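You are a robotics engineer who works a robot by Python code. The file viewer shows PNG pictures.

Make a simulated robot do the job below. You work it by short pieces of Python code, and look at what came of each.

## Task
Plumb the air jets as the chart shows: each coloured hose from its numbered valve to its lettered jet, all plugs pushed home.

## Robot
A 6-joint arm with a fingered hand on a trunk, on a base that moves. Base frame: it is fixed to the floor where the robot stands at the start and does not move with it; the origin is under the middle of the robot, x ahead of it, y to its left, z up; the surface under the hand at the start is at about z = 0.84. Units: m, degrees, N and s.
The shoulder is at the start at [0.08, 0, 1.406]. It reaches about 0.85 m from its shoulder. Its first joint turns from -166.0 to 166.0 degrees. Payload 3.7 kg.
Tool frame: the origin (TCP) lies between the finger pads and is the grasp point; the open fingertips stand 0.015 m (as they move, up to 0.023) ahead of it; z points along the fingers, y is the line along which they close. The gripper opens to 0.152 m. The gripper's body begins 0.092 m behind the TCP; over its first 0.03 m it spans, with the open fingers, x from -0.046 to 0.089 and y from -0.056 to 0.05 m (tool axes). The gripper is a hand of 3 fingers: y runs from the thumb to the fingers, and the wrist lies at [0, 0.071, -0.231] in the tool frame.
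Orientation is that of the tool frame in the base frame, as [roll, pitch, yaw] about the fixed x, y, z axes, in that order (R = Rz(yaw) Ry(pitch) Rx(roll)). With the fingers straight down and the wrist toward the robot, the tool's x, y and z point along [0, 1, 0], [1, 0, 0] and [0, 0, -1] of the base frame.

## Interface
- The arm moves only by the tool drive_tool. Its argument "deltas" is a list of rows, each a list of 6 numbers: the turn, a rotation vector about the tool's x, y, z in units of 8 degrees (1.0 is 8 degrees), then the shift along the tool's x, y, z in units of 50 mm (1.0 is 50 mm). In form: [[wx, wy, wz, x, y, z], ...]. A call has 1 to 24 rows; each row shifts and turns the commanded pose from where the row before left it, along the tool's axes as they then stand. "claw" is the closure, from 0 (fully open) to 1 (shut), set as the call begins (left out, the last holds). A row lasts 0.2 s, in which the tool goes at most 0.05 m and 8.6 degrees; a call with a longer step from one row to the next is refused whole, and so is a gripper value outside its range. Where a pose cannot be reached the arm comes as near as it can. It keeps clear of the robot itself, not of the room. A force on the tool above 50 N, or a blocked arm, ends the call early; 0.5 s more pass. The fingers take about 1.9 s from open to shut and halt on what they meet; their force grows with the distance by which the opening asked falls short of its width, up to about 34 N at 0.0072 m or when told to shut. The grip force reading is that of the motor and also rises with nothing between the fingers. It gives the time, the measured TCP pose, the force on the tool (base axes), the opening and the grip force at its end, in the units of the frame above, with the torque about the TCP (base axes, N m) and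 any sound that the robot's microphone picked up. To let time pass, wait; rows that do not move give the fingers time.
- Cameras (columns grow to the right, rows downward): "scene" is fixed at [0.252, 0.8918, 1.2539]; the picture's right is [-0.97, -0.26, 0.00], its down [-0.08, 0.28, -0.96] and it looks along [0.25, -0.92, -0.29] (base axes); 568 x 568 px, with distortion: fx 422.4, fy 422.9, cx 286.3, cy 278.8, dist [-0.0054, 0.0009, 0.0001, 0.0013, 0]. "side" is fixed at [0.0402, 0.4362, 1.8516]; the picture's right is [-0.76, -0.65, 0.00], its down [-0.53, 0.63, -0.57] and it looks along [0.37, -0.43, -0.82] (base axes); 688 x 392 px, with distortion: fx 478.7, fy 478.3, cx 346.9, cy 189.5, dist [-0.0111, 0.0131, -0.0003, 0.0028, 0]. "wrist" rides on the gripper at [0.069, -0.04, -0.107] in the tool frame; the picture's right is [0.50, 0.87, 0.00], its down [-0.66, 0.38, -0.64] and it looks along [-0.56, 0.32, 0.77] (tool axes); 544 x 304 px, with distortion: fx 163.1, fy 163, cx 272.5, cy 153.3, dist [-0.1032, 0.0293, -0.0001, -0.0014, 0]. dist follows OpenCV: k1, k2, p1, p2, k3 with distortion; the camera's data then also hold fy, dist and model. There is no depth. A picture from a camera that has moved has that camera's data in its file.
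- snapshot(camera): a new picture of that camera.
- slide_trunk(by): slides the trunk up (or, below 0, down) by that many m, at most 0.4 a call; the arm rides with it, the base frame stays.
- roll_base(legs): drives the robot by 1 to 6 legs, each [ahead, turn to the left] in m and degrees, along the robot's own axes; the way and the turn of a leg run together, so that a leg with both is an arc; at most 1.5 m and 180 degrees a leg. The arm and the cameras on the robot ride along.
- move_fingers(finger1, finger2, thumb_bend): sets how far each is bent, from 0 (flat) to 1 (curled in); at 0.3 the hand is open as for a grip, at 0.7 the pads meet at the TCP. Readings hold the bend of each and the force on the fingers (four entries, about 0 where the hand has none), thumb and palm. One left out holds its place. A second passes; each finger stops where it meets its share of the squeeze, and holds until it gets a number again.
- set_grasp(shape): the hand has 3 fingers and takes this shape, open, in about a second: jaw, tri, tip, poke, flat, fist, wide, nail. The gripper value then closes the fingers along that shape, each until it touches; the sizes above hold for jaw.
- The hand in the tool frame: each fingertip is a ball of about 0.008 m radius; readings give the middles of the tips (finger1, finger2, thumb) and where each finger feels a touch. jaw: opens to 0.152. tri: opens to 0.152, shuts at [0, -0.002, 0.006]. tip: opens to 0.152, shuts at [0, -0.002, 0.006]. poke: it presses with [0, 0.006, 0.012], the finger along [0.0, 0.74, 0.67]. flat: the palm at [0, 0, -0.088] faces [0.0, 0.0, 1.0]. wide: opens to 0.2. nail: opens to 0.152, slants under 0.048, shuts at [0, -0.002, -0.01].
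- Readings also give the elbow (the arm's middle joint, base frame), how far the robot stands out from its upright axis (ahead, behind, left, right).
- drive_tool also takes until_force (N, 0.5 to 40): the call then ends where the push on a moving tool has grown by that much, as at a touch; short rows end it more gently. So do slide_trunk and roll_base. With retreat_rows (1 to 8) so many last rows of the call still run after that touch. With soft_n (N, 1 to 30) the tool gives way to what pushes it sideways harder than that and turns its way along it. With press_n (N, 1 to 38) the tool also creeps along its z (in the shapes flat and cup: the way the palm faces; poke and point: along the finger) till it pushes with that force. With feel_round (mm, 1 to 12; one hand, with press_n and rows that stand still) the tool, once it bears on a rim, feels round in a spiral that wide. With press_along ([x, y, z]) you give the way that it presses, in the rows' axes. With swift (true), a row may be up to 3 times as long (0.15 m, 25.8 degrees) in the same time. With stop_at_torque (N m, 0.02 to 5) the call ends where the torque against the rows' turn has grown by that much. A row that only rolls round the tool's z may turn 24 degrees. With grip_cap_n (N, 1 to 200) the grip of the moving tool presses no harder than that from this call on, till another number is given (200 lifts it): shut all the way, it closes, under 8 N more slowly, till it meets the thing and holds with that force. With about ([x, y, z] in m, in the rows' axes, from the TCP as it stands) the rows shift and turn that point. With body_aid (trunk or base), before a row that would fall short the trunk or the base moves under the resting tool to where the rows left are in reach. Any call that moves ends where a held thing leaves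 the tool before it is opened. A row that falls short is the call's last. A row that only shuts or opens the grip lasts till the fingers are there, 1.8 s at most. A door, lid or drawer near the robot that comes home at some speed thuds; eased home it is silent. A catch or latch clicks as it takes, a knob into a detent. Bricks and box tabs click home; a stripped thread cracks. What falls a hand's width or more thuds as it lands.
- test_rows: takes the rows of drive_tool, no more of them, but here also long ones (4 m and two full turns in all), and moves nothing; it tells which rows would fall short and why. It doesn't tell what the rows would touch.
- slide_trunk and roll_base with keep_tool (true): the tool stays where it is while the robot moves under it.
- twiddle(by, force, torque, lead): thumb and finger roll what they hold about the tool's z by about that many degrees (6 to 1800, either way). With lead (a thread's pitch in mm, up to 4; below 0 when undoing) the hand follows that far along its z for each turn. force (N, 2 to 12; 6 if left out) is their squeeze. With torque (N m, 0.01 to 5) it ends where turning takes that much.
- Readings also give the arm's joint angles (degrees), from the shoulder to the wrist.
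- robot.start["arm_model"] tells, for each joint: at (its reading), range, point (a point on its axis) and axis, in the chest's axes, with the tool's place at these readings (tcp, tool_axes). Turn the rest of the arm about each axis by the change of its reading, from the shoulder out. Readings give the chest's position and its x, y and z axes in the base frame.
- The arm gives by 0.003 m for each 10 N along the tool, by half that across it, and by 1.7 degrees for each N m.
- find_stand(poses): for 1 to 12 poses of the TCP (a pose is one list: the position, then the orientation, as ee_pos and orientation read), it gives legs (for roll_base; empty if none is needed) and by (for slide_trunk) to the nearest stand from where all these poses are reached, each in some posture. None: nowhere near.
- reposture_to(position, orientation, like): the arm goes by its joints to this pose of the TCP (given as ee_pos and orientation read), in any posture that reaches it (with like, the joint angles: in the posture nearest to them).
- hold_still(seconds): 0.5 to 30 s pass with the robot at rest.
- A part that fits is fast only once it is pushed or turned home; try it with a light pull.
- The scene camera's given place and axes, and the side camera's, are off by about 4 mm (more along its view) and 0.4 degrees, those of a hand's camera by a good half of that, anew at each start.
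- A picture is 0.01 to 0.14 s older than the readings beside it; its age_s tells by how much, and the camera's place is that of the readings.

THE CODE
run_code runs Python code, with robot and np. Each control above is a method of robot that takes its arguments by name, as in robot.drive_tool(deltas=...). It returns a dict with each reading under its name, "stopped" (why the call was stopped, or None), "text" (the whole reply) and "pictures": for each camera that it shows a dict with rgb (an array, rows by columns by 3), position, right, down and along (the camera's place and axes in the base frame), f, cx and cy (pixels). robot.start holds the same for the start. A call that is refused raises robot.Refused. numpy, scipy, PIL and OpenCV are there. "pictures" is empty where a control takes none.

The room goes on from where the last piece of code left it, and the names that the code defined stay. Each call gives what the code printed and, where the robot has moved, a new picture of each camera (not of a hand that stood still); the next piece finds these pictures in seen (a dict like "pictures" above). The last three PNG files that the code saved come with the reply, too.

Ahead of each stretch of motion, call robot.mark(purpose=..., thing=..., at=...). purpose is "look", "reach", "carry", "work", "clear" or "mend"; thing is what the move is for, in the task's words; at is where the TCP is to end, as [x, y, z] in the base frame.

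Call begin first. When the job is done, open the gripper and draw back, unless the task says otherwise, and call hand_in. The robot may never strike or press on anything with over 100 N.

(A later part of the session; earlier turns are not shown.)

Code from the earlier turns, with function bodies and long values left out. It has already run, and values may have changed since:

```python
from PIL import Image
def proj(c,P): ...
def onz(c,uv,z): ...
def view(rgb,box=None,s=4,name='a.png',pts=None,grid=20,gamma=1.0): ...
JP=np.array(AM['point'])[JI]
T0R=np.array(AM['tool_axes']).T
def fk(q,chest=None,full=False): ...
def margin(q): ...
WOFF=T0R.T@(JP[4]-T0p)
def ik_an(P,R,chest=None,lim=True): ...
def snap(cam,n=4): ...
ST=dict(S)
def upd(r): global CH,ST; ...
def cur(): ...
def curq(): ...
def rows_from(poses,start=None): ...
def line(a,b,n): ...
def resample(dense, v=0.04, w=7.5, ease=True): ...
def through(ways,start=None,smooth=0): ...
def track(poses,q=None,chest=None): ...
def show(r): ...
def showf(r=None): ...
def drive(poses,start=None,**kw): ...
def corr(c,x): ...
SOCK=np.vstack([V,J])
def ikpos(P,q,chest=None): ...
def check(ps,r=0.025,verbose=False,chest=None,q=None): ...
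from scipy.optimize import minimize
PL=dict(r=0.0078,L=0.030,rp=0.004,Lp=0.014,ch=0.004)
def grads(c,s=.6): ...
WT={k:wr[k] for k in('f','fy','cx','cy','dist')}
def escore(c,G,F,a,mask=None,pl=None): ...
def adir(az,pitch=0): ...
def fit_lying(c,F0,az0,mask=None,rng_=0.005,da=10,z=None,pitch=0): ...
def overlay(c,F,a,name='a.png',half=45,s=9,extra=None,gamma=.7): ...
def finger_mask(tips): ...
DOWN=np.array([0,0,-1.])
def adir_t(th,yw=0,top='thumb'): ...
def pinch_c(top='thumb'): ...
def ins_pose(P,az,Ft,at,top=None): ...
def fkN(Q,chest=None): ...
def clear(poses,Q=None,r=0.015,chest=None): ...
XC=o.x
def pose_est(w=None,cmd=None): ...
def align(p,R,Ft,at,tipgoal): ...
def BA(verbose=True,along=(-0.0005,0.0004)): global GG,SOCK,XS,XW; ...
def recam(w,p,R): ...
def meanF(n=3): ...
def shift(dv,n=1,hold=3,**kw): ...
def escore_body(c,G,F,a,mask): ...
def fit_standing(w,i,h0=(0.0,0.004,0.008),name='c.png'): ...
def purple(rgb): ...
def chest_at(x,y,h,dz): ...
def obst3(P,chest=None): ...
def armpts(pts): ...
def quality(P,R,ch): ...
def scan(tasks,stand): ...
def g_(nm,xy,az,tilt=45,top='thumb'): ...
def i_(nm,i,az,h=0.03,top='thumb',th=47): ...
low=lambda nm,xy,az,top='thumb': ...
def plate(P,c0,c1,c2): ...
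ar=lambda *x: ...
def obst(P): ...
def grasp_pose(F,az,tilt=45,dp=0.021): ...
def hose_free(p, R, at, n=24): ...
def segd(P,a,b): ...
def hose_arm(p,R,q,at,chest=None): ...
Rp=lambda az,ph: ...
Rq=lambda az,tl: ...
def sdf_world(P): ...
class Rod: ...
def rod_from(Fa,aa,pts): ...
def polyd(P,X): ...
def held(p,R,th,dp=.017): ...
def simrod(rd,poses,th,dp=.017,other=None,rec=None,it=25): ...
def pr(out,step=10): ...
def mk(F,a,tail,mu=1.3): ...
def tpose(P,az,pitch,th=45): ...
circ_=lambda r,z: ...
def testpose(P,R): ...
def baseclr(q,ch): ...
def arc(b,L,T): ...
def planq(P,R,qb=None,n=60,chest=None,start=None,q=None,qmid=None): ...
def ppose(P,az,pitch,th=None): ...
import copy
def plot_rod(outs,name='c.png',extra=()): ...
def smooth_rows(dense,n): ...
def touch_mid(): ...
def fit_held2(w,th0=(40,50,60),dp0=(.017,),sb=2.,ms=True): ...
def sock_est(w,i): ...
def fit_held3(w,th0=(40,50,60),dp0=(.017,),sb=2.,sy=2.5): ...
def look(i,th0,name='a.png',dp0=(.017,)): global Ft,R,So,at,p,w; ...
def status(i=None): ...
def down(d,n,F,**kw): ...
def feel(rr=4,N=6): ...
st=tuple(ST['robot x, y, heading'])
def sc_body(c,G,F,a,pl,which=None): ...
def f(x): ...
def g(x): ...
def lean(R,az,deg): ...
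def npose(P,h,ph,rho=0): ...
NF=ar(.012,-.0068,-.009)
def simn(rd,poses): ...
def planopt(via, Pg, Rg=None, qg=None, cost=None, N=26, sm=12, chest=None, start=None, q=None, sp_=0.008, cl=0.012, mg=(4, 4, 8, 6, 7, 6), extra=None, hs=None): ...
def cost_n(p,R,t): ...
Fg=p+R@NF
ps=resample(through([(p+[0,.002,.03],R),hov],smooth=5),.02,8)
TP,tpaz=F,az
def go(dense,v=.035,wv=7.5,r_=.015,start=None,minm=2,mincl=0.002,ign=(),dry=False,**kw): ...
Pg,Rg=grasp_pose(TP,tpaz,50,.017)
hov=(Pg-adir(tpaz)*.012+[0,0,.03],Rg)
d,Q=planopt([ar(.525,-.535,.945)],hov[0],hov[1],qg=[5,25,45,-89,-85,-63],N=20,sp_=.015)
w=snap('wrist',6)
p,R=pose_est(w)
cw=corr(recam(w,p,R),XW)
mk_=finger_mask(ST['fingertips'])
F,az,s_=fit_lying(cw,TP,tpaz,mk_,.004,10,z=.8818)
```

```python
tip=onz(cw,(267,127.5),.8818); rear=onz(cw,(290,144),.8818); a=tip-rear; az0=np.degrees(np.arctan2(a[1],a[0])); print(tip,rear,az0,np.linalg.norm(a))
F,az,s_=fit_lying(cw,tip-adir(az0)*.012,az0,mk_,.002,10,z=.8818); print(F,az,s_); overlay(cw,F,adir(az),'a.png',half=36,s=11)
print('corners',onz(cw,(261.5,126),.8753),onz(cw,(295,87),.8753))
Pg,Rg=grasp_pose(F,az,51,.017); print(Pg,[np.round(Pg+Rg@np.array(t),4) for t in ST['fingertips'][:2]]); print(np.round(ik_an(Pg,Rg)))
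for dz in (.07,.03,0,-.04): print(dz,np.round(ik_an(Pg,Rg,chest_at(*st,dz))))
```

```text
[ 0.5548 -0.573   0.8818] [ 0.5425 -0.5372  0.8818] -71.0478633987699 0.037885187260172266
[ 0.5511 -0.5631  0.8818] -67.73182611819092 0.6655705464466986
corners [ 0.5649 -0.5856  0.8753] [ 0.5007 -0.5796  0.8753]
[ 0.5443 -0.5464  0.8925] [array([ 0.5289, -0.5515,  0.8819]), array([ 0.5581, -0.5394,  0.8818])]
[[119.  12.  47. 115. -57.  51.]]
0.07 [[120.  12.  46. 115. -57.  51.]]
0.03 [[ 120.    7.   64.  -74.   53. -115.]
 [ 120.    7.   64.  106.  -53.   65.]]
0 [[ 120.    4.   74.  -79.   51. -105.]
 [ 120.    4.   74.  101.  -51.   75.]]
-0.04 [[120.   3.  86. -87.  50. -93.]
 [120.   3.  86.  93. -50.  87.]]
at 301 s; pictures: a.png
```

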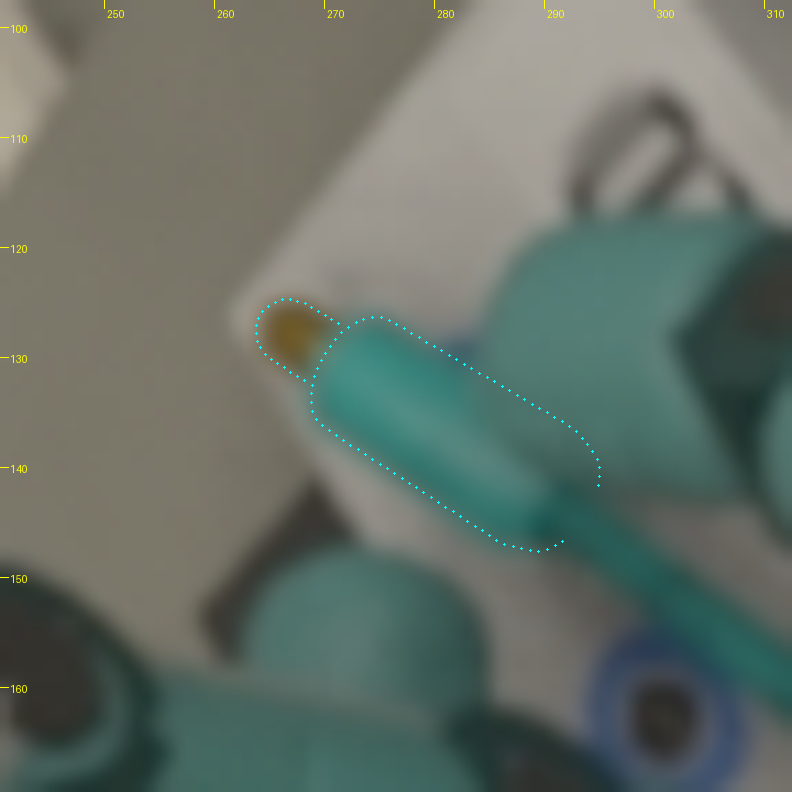

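```python
am=robot.start['arm_model']; W0=np.array(am['tcp'])+T0R@WOFF; d_=W0-JP[1]; az0=-np.degrees(np.arctan2(d_[1],d_[0])); print(az0)
print(np.round(ik_an(*cur()),1),curq())
import types
def freeze(f,names):
    g=dict(f.__globals__); keep={n:copy.deepcopy(g[n]) for n in names}
    def wrapped(*a,**k):
        f.__globals__.update(keep); return f(*a,**k)
    return wrapped
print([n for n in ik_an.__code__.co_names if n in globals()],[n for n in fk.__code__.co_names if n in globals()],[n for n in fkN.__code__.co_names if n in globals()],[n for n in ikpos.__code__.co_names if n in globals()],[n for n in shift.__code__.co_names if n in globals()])
_ik=ik_an; ik_an=freeze(_ik,['az0','el0','be0','q0','L1','L2','JP','JA','T0R'])
TP,tpaz=F,az
Pg,Rg=grasp_pose(TP,tpaz,51,.017); print(np.round(ik_an(Pg,Rg)))
```

```text
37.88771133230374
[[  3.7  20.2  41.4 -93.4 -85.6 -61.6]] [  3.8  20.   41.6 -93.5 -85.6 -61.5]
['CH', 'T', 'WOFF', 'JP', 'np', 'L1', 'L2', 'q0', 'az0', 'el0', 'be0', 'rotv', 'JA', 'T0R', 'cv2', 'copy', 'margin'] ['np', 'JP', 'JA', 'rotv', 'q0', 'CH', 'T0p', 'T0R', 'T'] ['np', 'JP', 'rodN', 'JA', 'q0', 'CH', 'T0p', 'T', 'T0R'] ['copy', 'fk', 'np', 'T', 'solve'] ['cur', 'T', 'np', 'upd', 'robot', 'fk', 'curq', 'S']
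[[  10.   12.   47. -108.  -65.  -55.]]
at 301 s; pictures: none, as the robot has not moved
```

```python
def descend_grasp(F,az,tilt,dp=.017,N=10,start=None):
    Pg,Rg=grasp_pose(F,az,tilt,dp); p,R=start
    d=through([(Pg+[0,0,.014],Rg),(Pg+[0,0,.004],Rg)],start=(p,R),smooth=4)
    r=go(d,.012,5,start=(p,R),ign=('table','valve','jet'),until_force=4)
    if r is None: return None
    r=upd(robot.drive_tool(deltas=[[0]*6]*4,press_n=N,press_along=[float(v) for v in cur()[1].T@DOWN])); show(r); showf(); return r
def check_lying(F0,az_,z,dp=.017,name='a.png',pitch=0):
    global w,p,R,cw
    w=snap('wrist',6); p,R=pose_est(w); cw=corr(recam(w,p,R),XW); mk_=finger_mask(ST['fingertips'])
    F,az,s_=fit_lying(cw,F0,az_,mk_,.002,10,z=z,pitch=pitch); overlay(cw,F,adir(az,pitch),name,half=36,s=11)
    pc=p+R@pinch_c(); a=adir(az); n=np.cross([0,0,1],a); hd=np.degrees(np.arctan2(-R[1,1],-R[0,1]))
    print('plug',np.round(F,4),'az %.1f score %.2f | hand az %.1f; tips behind front %.1f, side %.1f, above axis %.1f mm'%(az,s_,hd,(F-pc)@a*1e3,(pc-F)@n*1e3,(pc[2]-F[2])*1e3))
    return F,az
r=descend_grasp(TP,tpaz,51,start=(p,R))
TP,tpaz=check_lying(TP,tpaz,.8818)
```

```text
rows 6 margin 31.8 step 5.4 q3min 43 {'table': (0.0369, 5, 1), 'valve': (0.0016, 5, 1)} qend [  10.   11.   49. -107.  -64.  -56.]
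t 302.4 stop None pos [0.5454, -0.5466, 0.8966] rpy [-129.3, -0.4, -157.6] F [0.5, 0.5, 0.2] w 0.0376 ff 0.1 q [10.4, 11.0, 0.0, 49.8, -106.9, -63.8, -56.9] chest [0.0732, -0.2979, 1.4745]
t 303.8 stop None pos [0.5459, -0.5465, 0.8964] rpy [-128.8, -0.1, -157.5] F [-0.3, -0.8, 9.6] w 0.0362 ff 5.2 q [10.4, 11.7, 0.0, 47.8, -107.9, -64.4, -55.3] chest [0.0714, -0.2971, 1.4738]
bend [0.66, 0.66, 0.99] forces [4.6, 5.8, 0.0, 0.1, 0.0, 0.1] tips [[0.0141, 0.0084, 0.0046], [-0.0138, 0.0073, 0.0044], [0.0004, 0.0299, -0.0388]] {'touch': [[0.0169, 0.0151, 0.0098], [-0.0157, 0.0145, 0.0096], None]}
plug [ 0.5532 -0.5619  0.8818] az -68.3 score 0.57 | hand az -67.4; tips behind front 18.3, side -1.4, above axis 4.5 mm
at 304 s; pictures: scene, wrist, side, a.png
```

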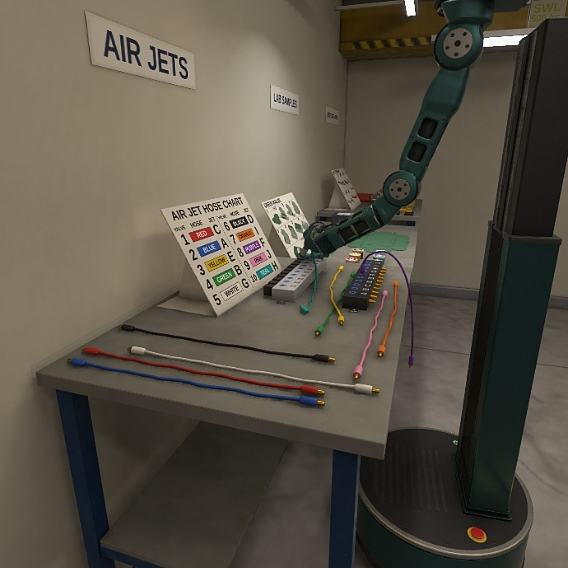

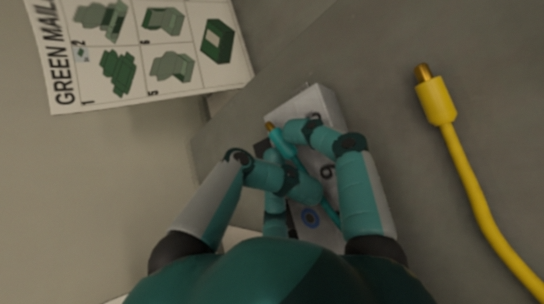

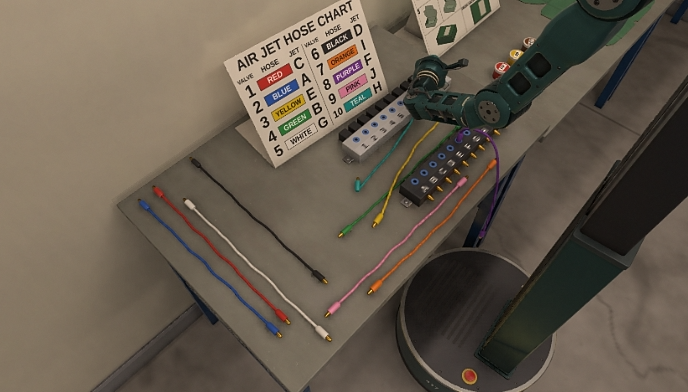

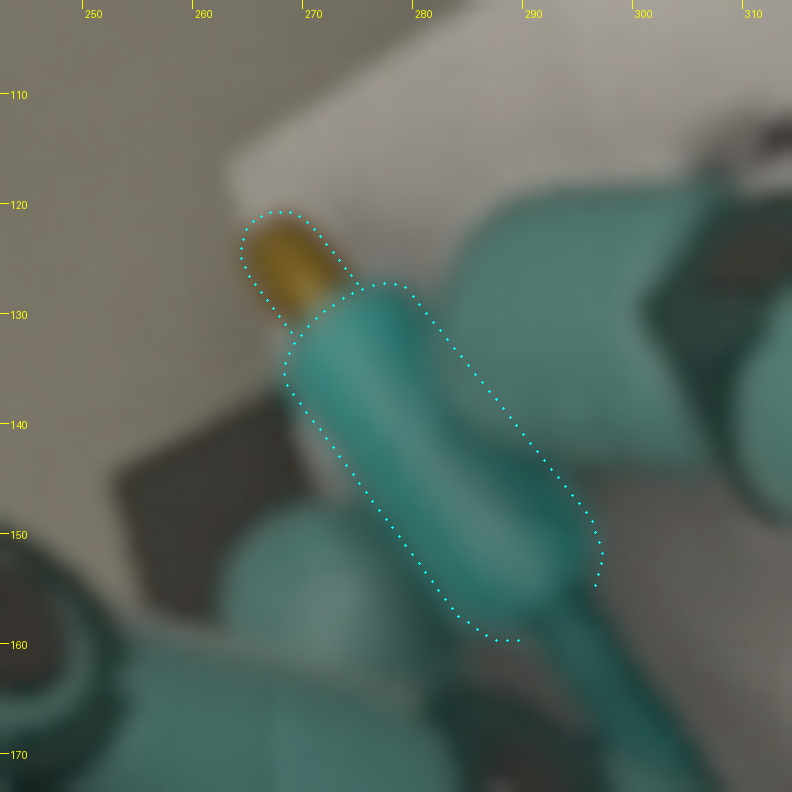

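```python
r=upd(robot.move_fingers(finger1=1.0,finger2=1.0)); show(r); showf()
def fit_held4(w,th0=(40,),dp0=(.017,),yaw=0.,sy=1.,sb=2.5,sx=.3):
    c=corr(WT,XW); c['rgb']=w['rgb']; mk=finger_mask(ST['fingertips']); C0=pinch_c(); C0[0]*=.5; G=grads(c)
    def un(x):
        a=adir_t(x[0],x[3]); b=adir_t(x[0]+90,0); s=adir_t(0,90)
        return C0+a*x[1]/1000+b*x[2]/1000+s*x[4]/1000,a
    def f(x): return -escore(c,G,*un(x),mk)+.004*(((x[2]+2.5)/sb)**2+((x[3]-yaw)/sy)**2+(x[4]/sx)**2)
    rs=[minimize(f,x0,method='Nelder-Mead',options=dict(xatol=.03,fatol=1e-5,initial_simplex=x0+np.vstack([np.zeros(5),np.diag([4,1.5,1,1.,.3])]))) for x0 in [np.array([t,d*1000,b0,yaw,0.]) for t in th0 for d in dp0 for b0 in (-1,-3)]]
    o=min(rs,key=lambda o:o.fun); F,a=un(o.x); return F,a,o.x,-o.fun,c
w=snap('wrist',6); Ft,at,x,s_,c=fit_held4(w,(33,42)); print(Ft,x,s_); overlay(c,Ft,at,'a.png',half=36,s=11)
print(fit_held4(w,(33,42),sy=5,sx=2)[2:4])
p,R=pose_est(w); print('world',p+R@Ft,R@at, r['wrist_torque'])
```

```text
t 304.6 stop None pos [0.5461, -0.5439, 0.8938] rpy [-129.0, -0.2, -157.6] F [1.0, -0.4, 6.8] w 0.0357 ff 16.2 q [10.4, 11.8, 0.0, 47.4, -107.9, -64.4, -55.1] chest [0.073, -0.2967, 1.4742]
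bend [0.68, 0.68, 1.0] forces [16.0, 16.7, 0.0, 0.0, 0.1, 0.0] tips [[0.0118, 0.0066, 0.0036], [-0.0123, 0.0072, 0.004], [0.0003, 0.029, -0.0384]] {'touch': [[0.0079, 0.0099, 0.0055], [-0.0082, 0.0097, 0.0061], None]}
[-0.0004 -0.0017  0.0195] [34.4784 17.7943 -1.8095 -0.7791 -0.0747] 0.5610316219814762
(array([30.9436, 19.0252, -1.856 , -4.2044,  0.1953]), np.float64(0.5710370872095022))
world [ 0.5529 -0.5601  0.8823] [ 0.3933 -0.916  -0.0787] [0.03, -0.02, -0.01]
at 305 s; pictures: scene, wrist, side, a.png
```

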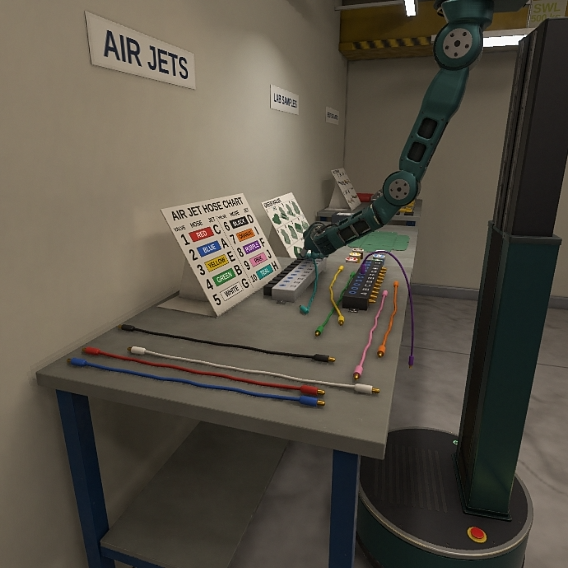

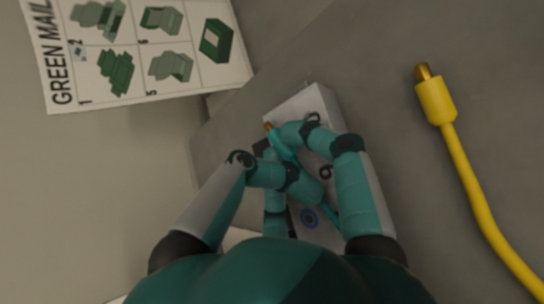

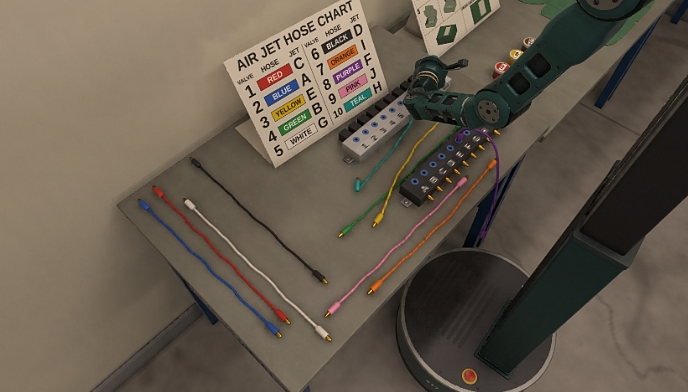

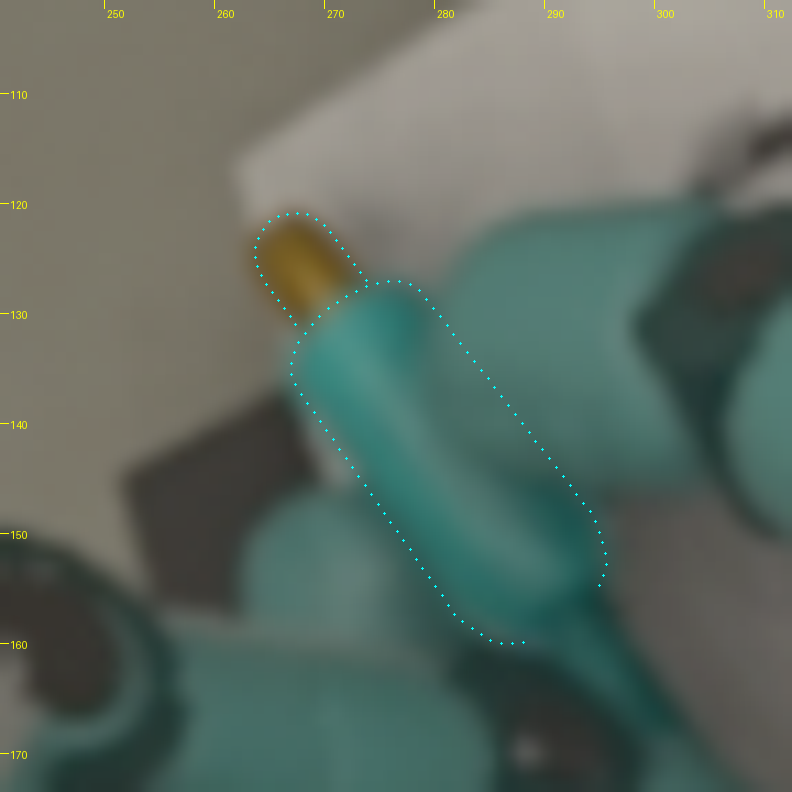

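```python
sd=snap('side'); cs=corr(sd,XS); TH=37.
hp_=[onz(cs,u,.846) for u in ((400,137),(380,165),(366,181),(358.5,187),(357.5,179))]; print(np.round(hp_,3))
view(sd['rgb'],(330,100,450,220),8,'a.png',grid=10)
p,R=cur(); F0,a0=p+R@Ft,R@at
rd=mk(F0,a0,[ar(.50,-.43,.882),ar(.47,-.32,.85),ar(.45,-.2,.844),ar(.45,-.10,.847),ar(.46,-.07,.847)],.8); rd.step((F0,a0),it=60)
at_=adir_t(TH); Hh=ins_pose(SOCK[17]+[0,0,.0145+.014],222,Ft,at_)
ways=[(p+[0,0,.025],R),ppose((.48,-.545,.96),-85,-25),ppose((.40,-.51,.965),-118,-68),(Hh[0]+[.004,-.004,.018],Hh[1]),Hh]
dn=through(ways,smooth=10); out=simrod(copy.deepcopy(rd),dn,TH); pr(out,8); plot_rod(out[::10]+[out[-1]]); go(dn,.025,6,dry=True,ign=('valve',)); 
```

```text
[[ 0.49  -0.324  0.846]
 [ 0.472 -0.213  0.846]
 [ 0.468 -0.149  0.846]
 [ 0.47  -0.122  0.846]
 [ 0.488 -0.14   0.846]]
[ 0.546 -0.544  0.894] kap pinch   2.6 side   0.3 tail [ 0.449 -0.089  0.847] az   91 pitch   1 xmin 0.449
[ 0.533 -0.544  0.927] kap pinch   8.9 side  -0.7 tail [ 0.448 -0.09   0.847] az   93 pitch   2 xmin 0.447
[ 0.498 -0.545  0.949] kap pinch  12.2 side  -0.4 tail [ 0.448 -0.091  0.847] az   95 pitch   1 xmin 0.446
[ 0.468 -0.54   0.961] kap pinch  14.2 side   0.6 tail [ 0.448 -0.091  0.846] az   93 pitch   0 xmin 0.446
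[ 0.443 -0.529  0.962] kap pinch  15.2 side   1.7 tail [ 0.448 -0.091  0.846] az   93 pitch  -1 xmin 0.442
[ 0.418 -0.518  0.964] kap pinch  17.4 side   3.5 tail [ 0.448 -0.091  0.847] az   92 pitch  -7 xmin 0.417
[ 0.392 -0.505  0.961] kap pinch  19.1 side   6.0 tail [ 0.447 -0.092  0.847] az   89 pitch -10 xmin 0.392
[ 0.362 -0.487  0.946] kap pinch  16.8 side   8.5 tail [ 0.445 -0.092  0.848] az   83 pitch -12 xmin 0.367
[ 0.343 -0.474  0.92 ] kap pinch  12.9 side   8.6 tail [ 0.442 -0.091  0.847] az   76 pitch -11 xmin 0.351
rows 22 margin 9.2 step 10.7 q3min 53 {'table': (0.0462, 0, 5), 'valve': (0.0108, 0, 5), 'jet': (0.035, 21, 0), 'plugs': (0.0426, 21, 1)} qend [  63.   -5.  106.   -3. -100. -104.]
at 305 s; pictures: scene, wrist, side, a.png, c.png
```

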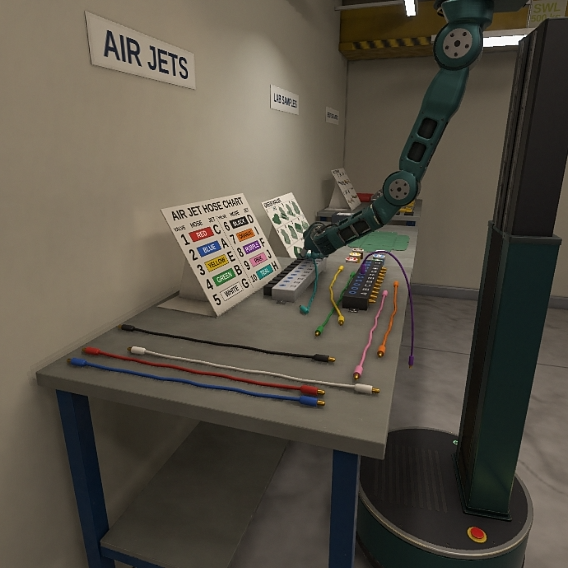

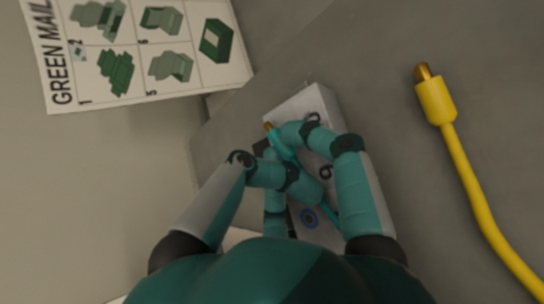

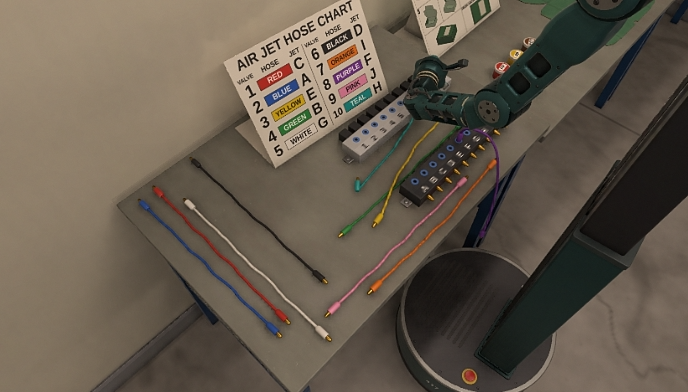

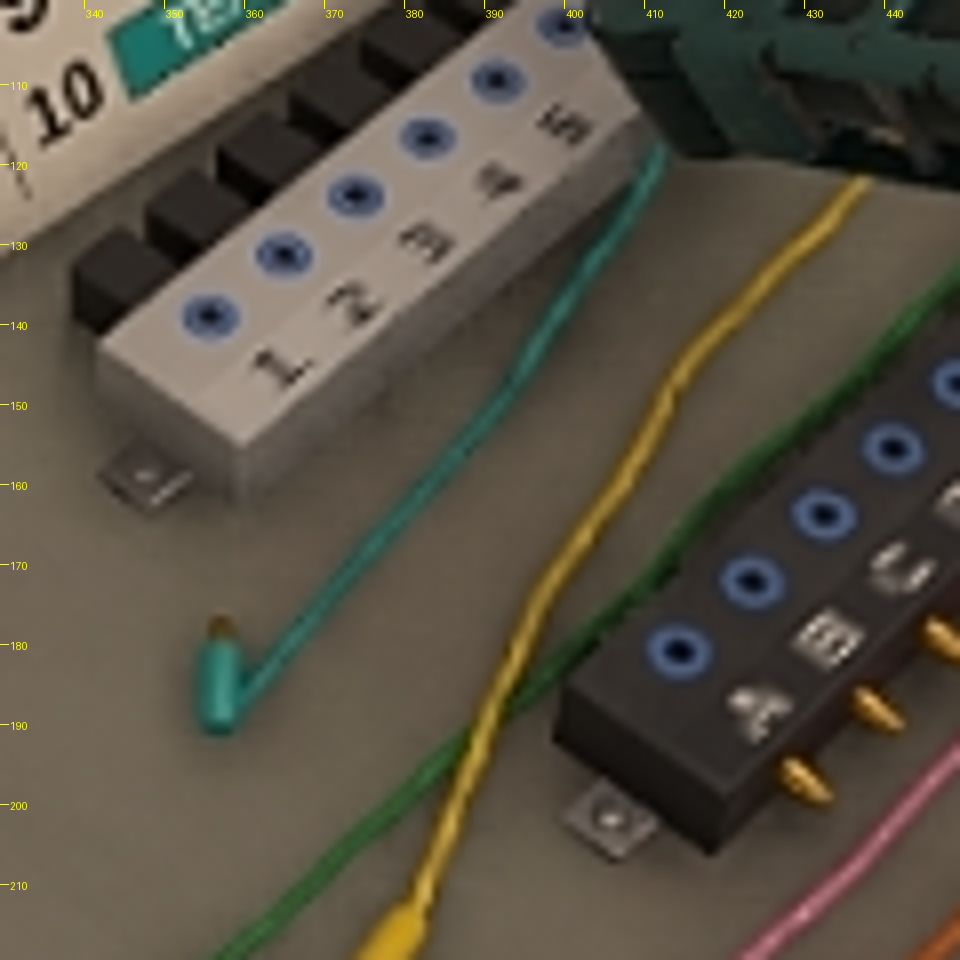

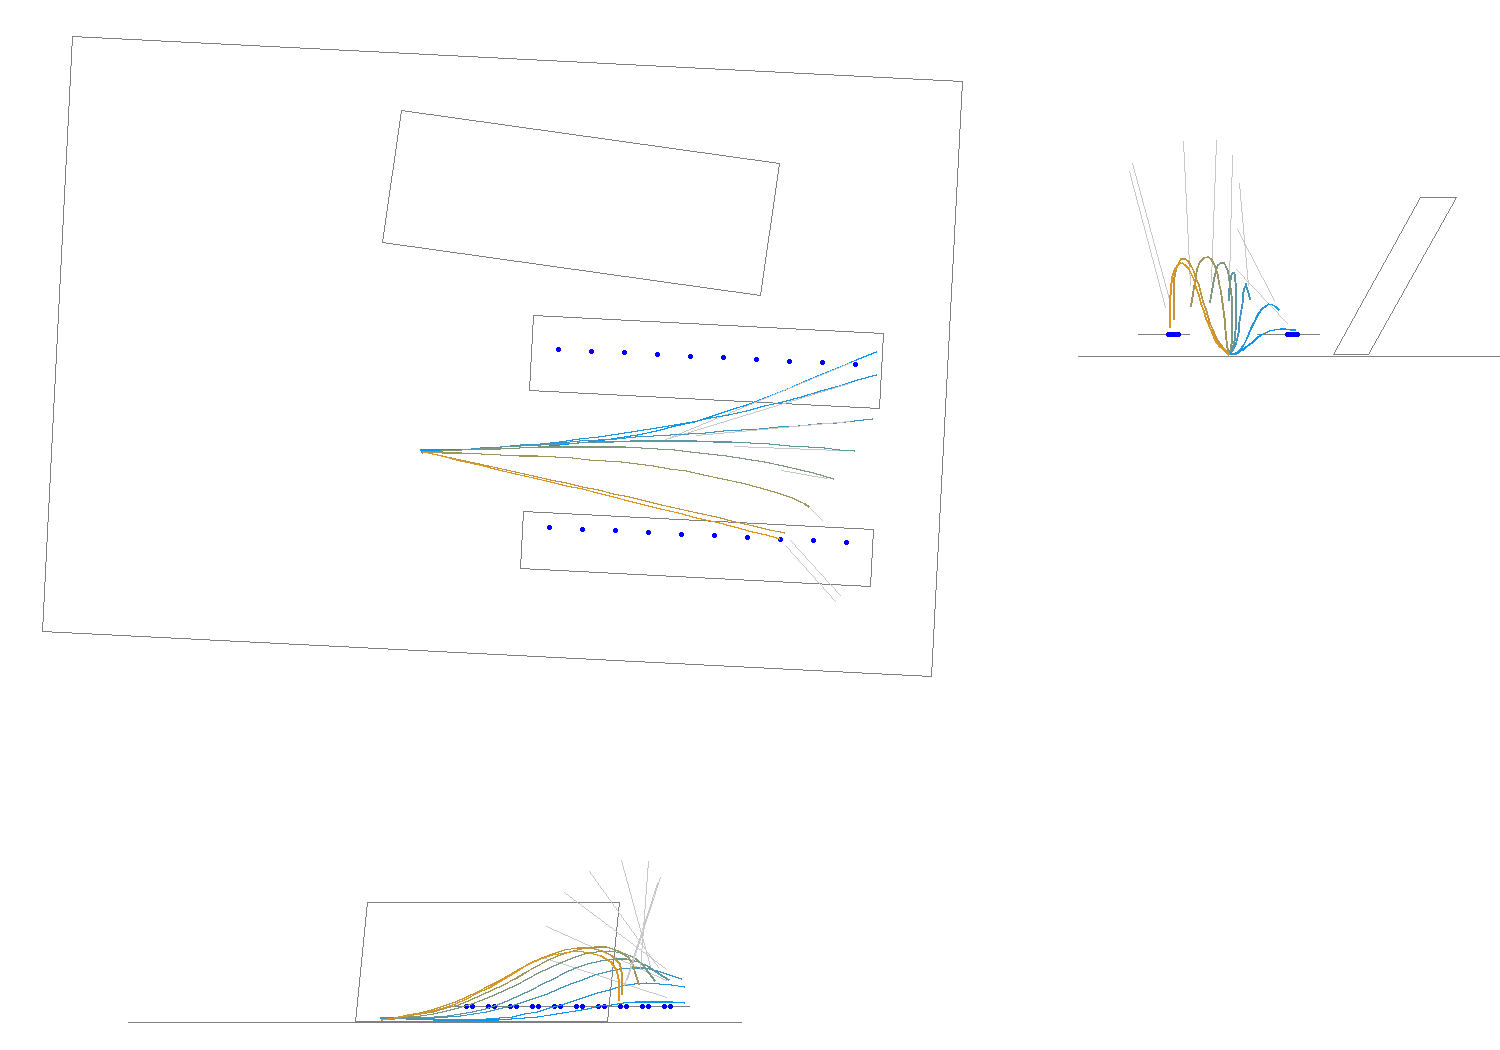

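```python
sd=snap('side',8); sc=snap('scene',8); cs=corr(sd,XS); cc=corr(sc,XC)
view(sc['rgb'],(285,265,345,325),14,'a.png',grid=5,gamma=.8); view(sd['rgb'],(340,160,385,205),18,'b.png',grid=5,gamma=.8)
```

```text
at 305 s; pictures: a.png, b.png
```

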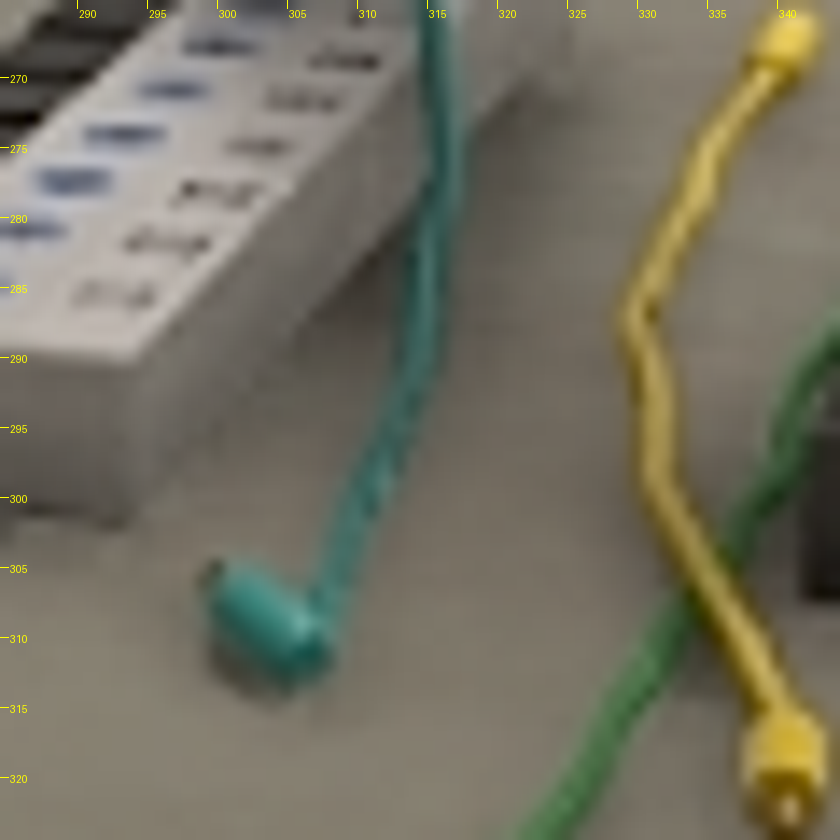

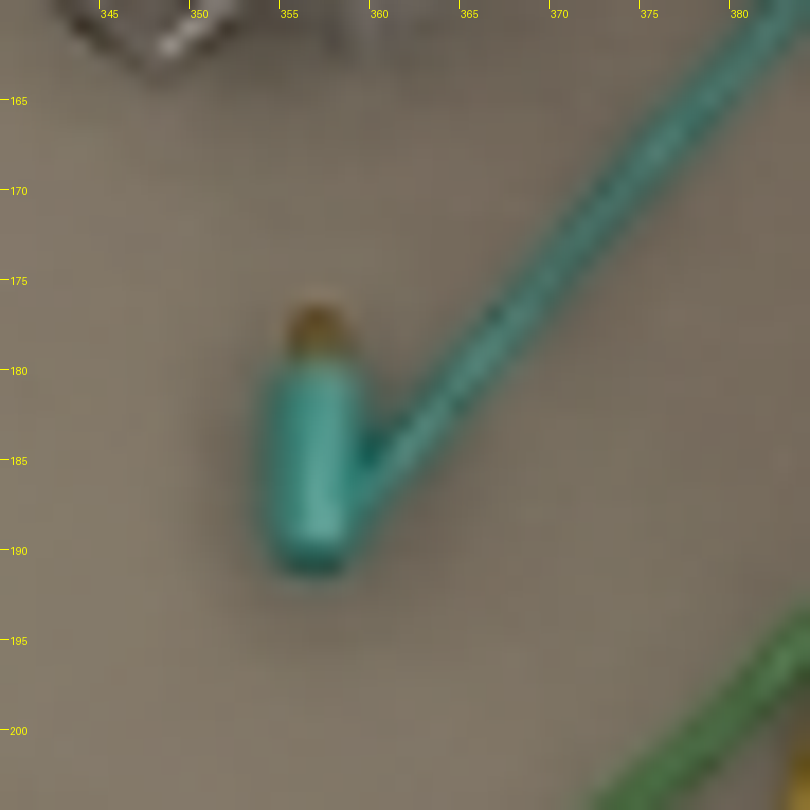

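```python
robot.mark(purpose='carry',thing='teal hose plug to jet H',at=[float(v) for v in Hh[0]])
r=go(dn,.025,6,ign=('valve',)); showf()
YAW=0.
def look(i,th0,name='a.png',dp0=(.017,),**kw):
    global w,Ft,at,p,R,So,xf
    w=snap('wrist',6); Ft,at,xf,s_,c=fit_held4(w,th0=th0,dp0=dp0,yaw=YAW,**kw); p,R,So,obs,cw=sock_est(w,i); tip=p+R@(Ft+at*PL['Lp'])
    print('fit',np.round(xf,1),round(s_,2),'rings',np.round((So-SOCK[i])*1000,1),obs,'| tip-socket mm',np.round((tip-So)*1000,1),'axis deg',np.round(np.degrees((R@at)[:2]),1))
    overlay(c,Ft,at,name,half=36,s=12,gamma=.55,extra=proj(cw,So))
def ext_views(F=None,a=None,half=16):
    global sd,sc,cs,cc
    F=p+R@Ft if F is None else F; a=R@at if a is None else a
    sd=snap('side',6); sc=snap('scene',6); cs=corr(sd,XS); cc=corr(sc,XC)
    i1=overlay(cs,F,a,None,half=half,s=20,gamma=.6,extra=proj(cs,So)); i2=overlay(cc,F,a,None,half=half,s=20,gamma=.6,extra=proj(cc,So))
    W=Image.new('RGB',(i1.width+i2.width,i1.height)); W.paste(i1,(0,0)); W.paste(i2,(i1.width,0)); W.save('b.png')
look(17,(36,46)); ext_views()
```

```text
rows 22 margin 9.2 step 10.7 q3min 53 {'table': (0.0462, 0, 5), 'valve': (0.0108, 0, 5), 'jet': (0.035, 21, 0), 'plugs': (0.0426, 21, 1)} qend [  63.   -5.  106.   -3. -100. -104.]
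t 309.5 stop None pos [0.3416, -0.4747, 0.9167] rpy [143.0, 0.0, 132.0] F [0.0, -0.5, -0.2] w 0.0363 ff 10.9 q [63.9, -5.1, 0.0, 105.3, -2.9, -99.5, -104.4] chest [0.0738, -0.2978, 1.4742]
bend [0.68, 0.68, 1.0] forces [10.9, 10.7, 0.1, 0.0, 0.0, 0.0] tips [[0.0118, 0.0066, 0.0036], [-0.0123, 0.0072, 0.004], [0.0, 0.0291, -0.0403]] {'touch': [[0.007, 0.0076, 0.0052], [-0.0071, 0.0078, 0.0049], None]}
fit [42.4 17.7 -2.5 -0.6 -0.1] 0.55 rings [-0.1  0.8 -0.6] [('G', 0.91), ('H', 0.92), ('I', 0.93), ('J', 0.93)] | tip-socket mm [-4.3 -5.3 10.5] axis deg [-3.7 -4.1]
at 310 s; pictures: scene, wrist, side, a.png, b.png
```

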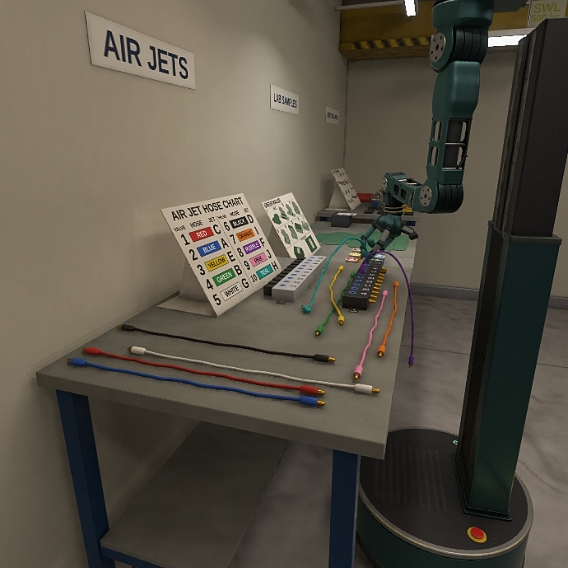

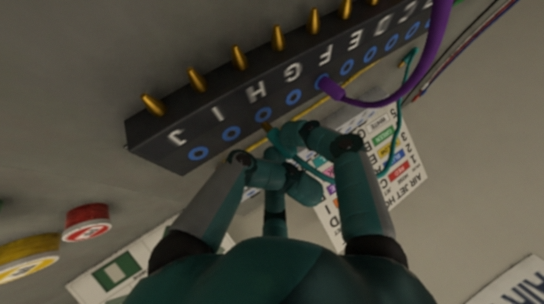

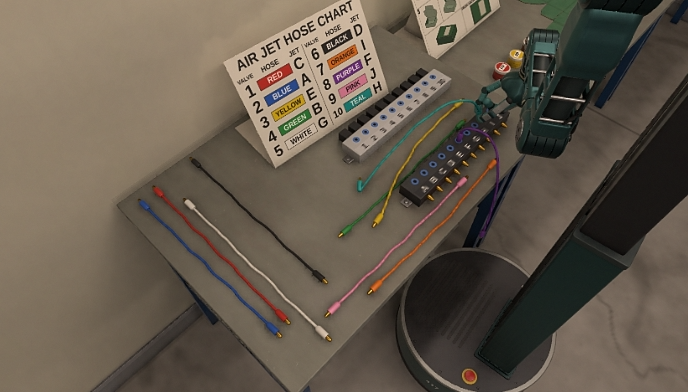

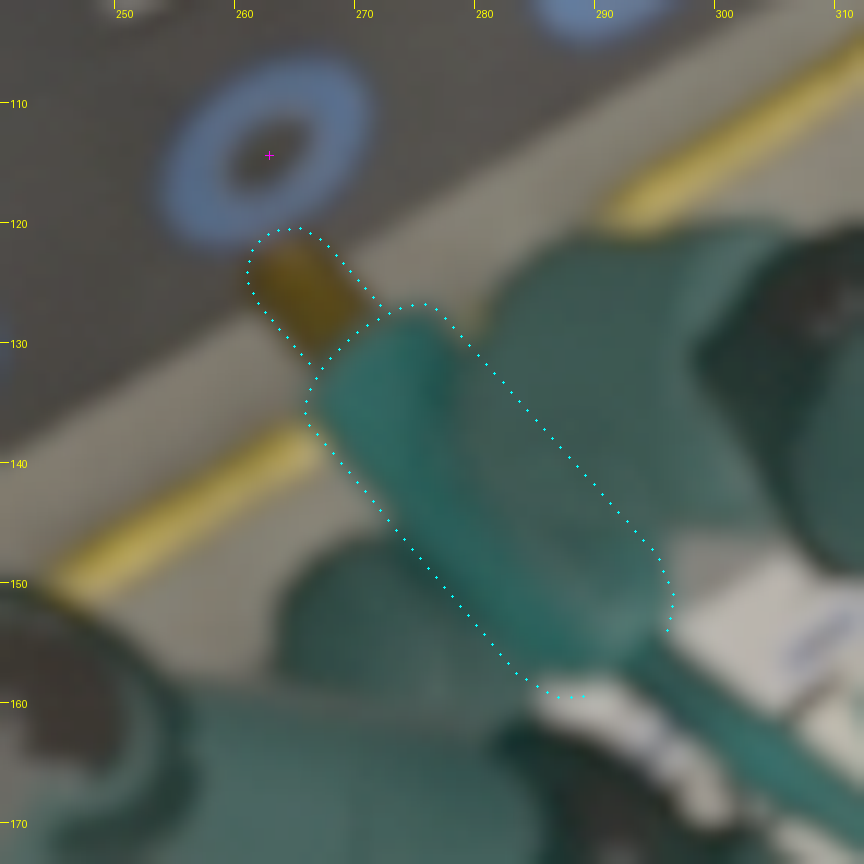

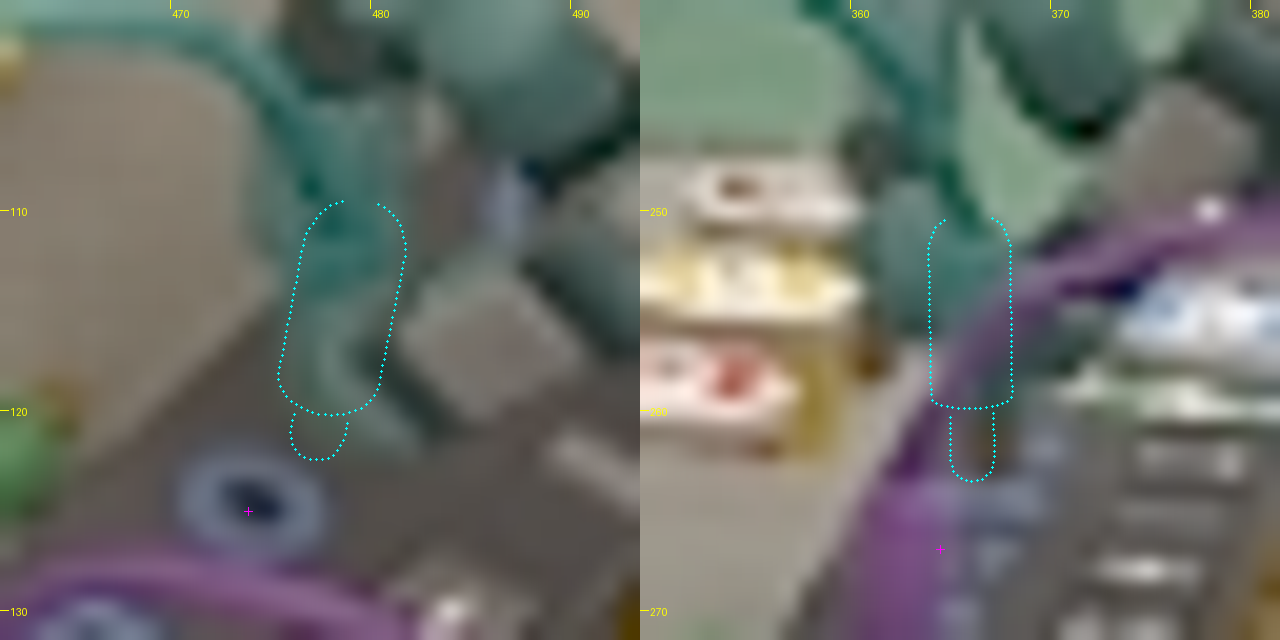

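```python
sc=snap('scene',16); cc=corr(sc,XC); f=sc['rgb'].astype(float)
np.set_printoptions(linewidth=200)
print('cols 360..372'); print(np.round(f[259:265,360:373,0]-f[259:265,360:373,2]).astype(int)); print(np.round(f[259:265,360:373].mean(2)).astype(int))
print('pin pred',proj(cc,p+R@(Ft+at*.007)),'F pred',proj(cc,SOCK[15]+[0,0,.012]))
g=(f[266:270,357:369,0]+f[266:270,357:369,2])/2-f[266:270,357:369,1]; g=np.clip(g.mean(0)-8,0,None); print(g,(g*np.arange(357,369)).sum()/g.sum())
view(sc['rgb'],(355,245,380,275),32,'a.png',grid=2,gamma=.55,pts=proj(cc,[p+R@(Ft+at*.007),p+R@(Ft+at*.0145),SOCK[15]+[0,0,.012]]))
```

```text
cols 360..372
[[ 52  32  20  10   1  -6 -12 -14 -14 -10  -3   3   6]
 [ 48  27  14   5  -3  -6  -6  -5  -6  -7  -4   1   5]
 [ 45  24  11   0  -5  -3   5  10   4  -8 -12  -5   2]
 [ 39  19   5  -3  -6  -1  10  15   7  -9 -16  -8   1]
 [ 27  13   1  -8 -11  -9  -1   3  -3 -13 -13  -4   3]
 [ 17   6  -4 -12 -17 -20 -18 -16 -19 -19 -12  -1   4]]
[[ 85  78 107 119  83  47  45  28  35  52  70 119 151]
 [103 113 119  90  39  44  39  27  32  53  58  67  53]
 [107 115 117  44  35  49  37  25  33  58  67  58  49]
 [112 119  85  28  38  54  38  28  36  73  87  62  52]
 [115 100  42  30  48  56  45  27  37  57  58  54  54]
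 [116  74  60  65  84  86  72  66  78  76  53  48  49]]
pin pred [[366.1132 261.355 ]] F pred [[361.439  269.0882]]
[ 0.     0.     0.     6.5   20.125 29.375 32.75  27.    14.125  1.75   0.     0.   ] 362.78252611585947
at 310 s; pictures: a.png
```

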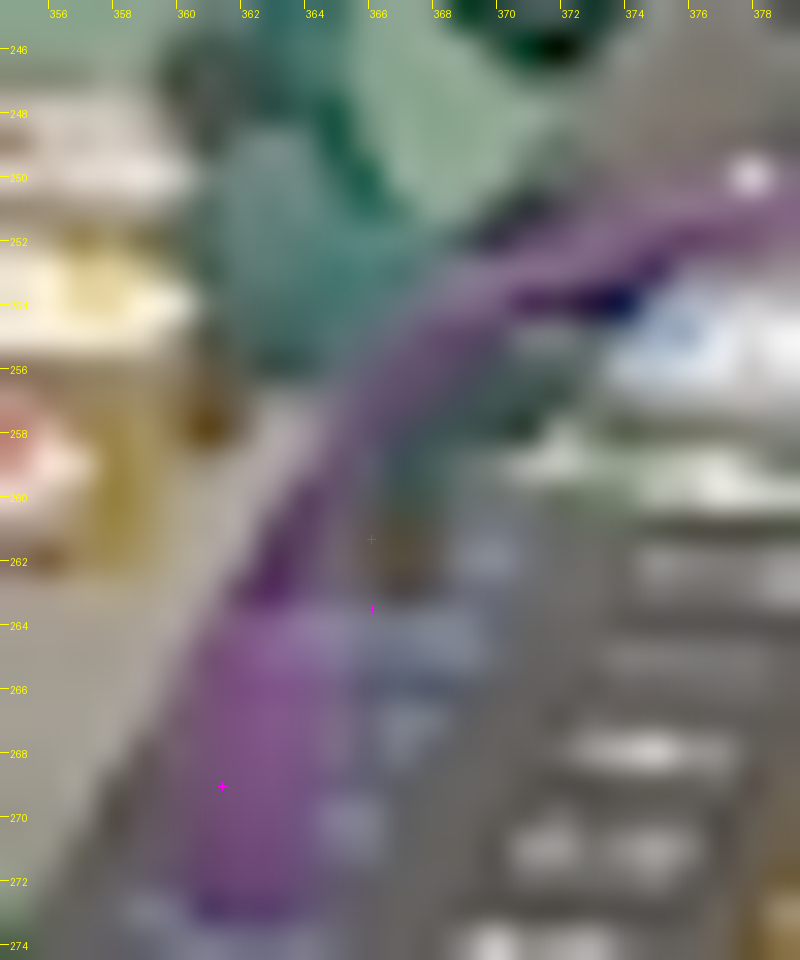

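```python
g=align(p,R,Ft,at,So+[0,0,.004]); ps=line((p,R),g,3)
drive(ps,start=(p,R),until_force=3)
look(17,(42,)); ext_views()
```

```text
t 310.9 stop None pos [0.3445, -0.4717, 0.9096] rpy [137.5, -0.6, 132.1] F [-0.1, -1.0, 0.0] w 0.0363 ff 11.1 q [67.2, -4.1, 0.0, 100.9, 2.3, -98.1, -107.0] chest [0.0736, -0.2981, 1.4742]
fit [40.2 17.5 -2.  -0.8 -0.1] 0.53 rings [-0.2  0.7 -0.8] [('G', 0.9), ('H', 0.9), ('I', 0.92), ('J', 0.92)] | tip-socket mm [1.3 0.7 5.2] axis deg [1.8 1.4]
at 311 s; pictures: scene, wrist, side, a.png, b.png
```

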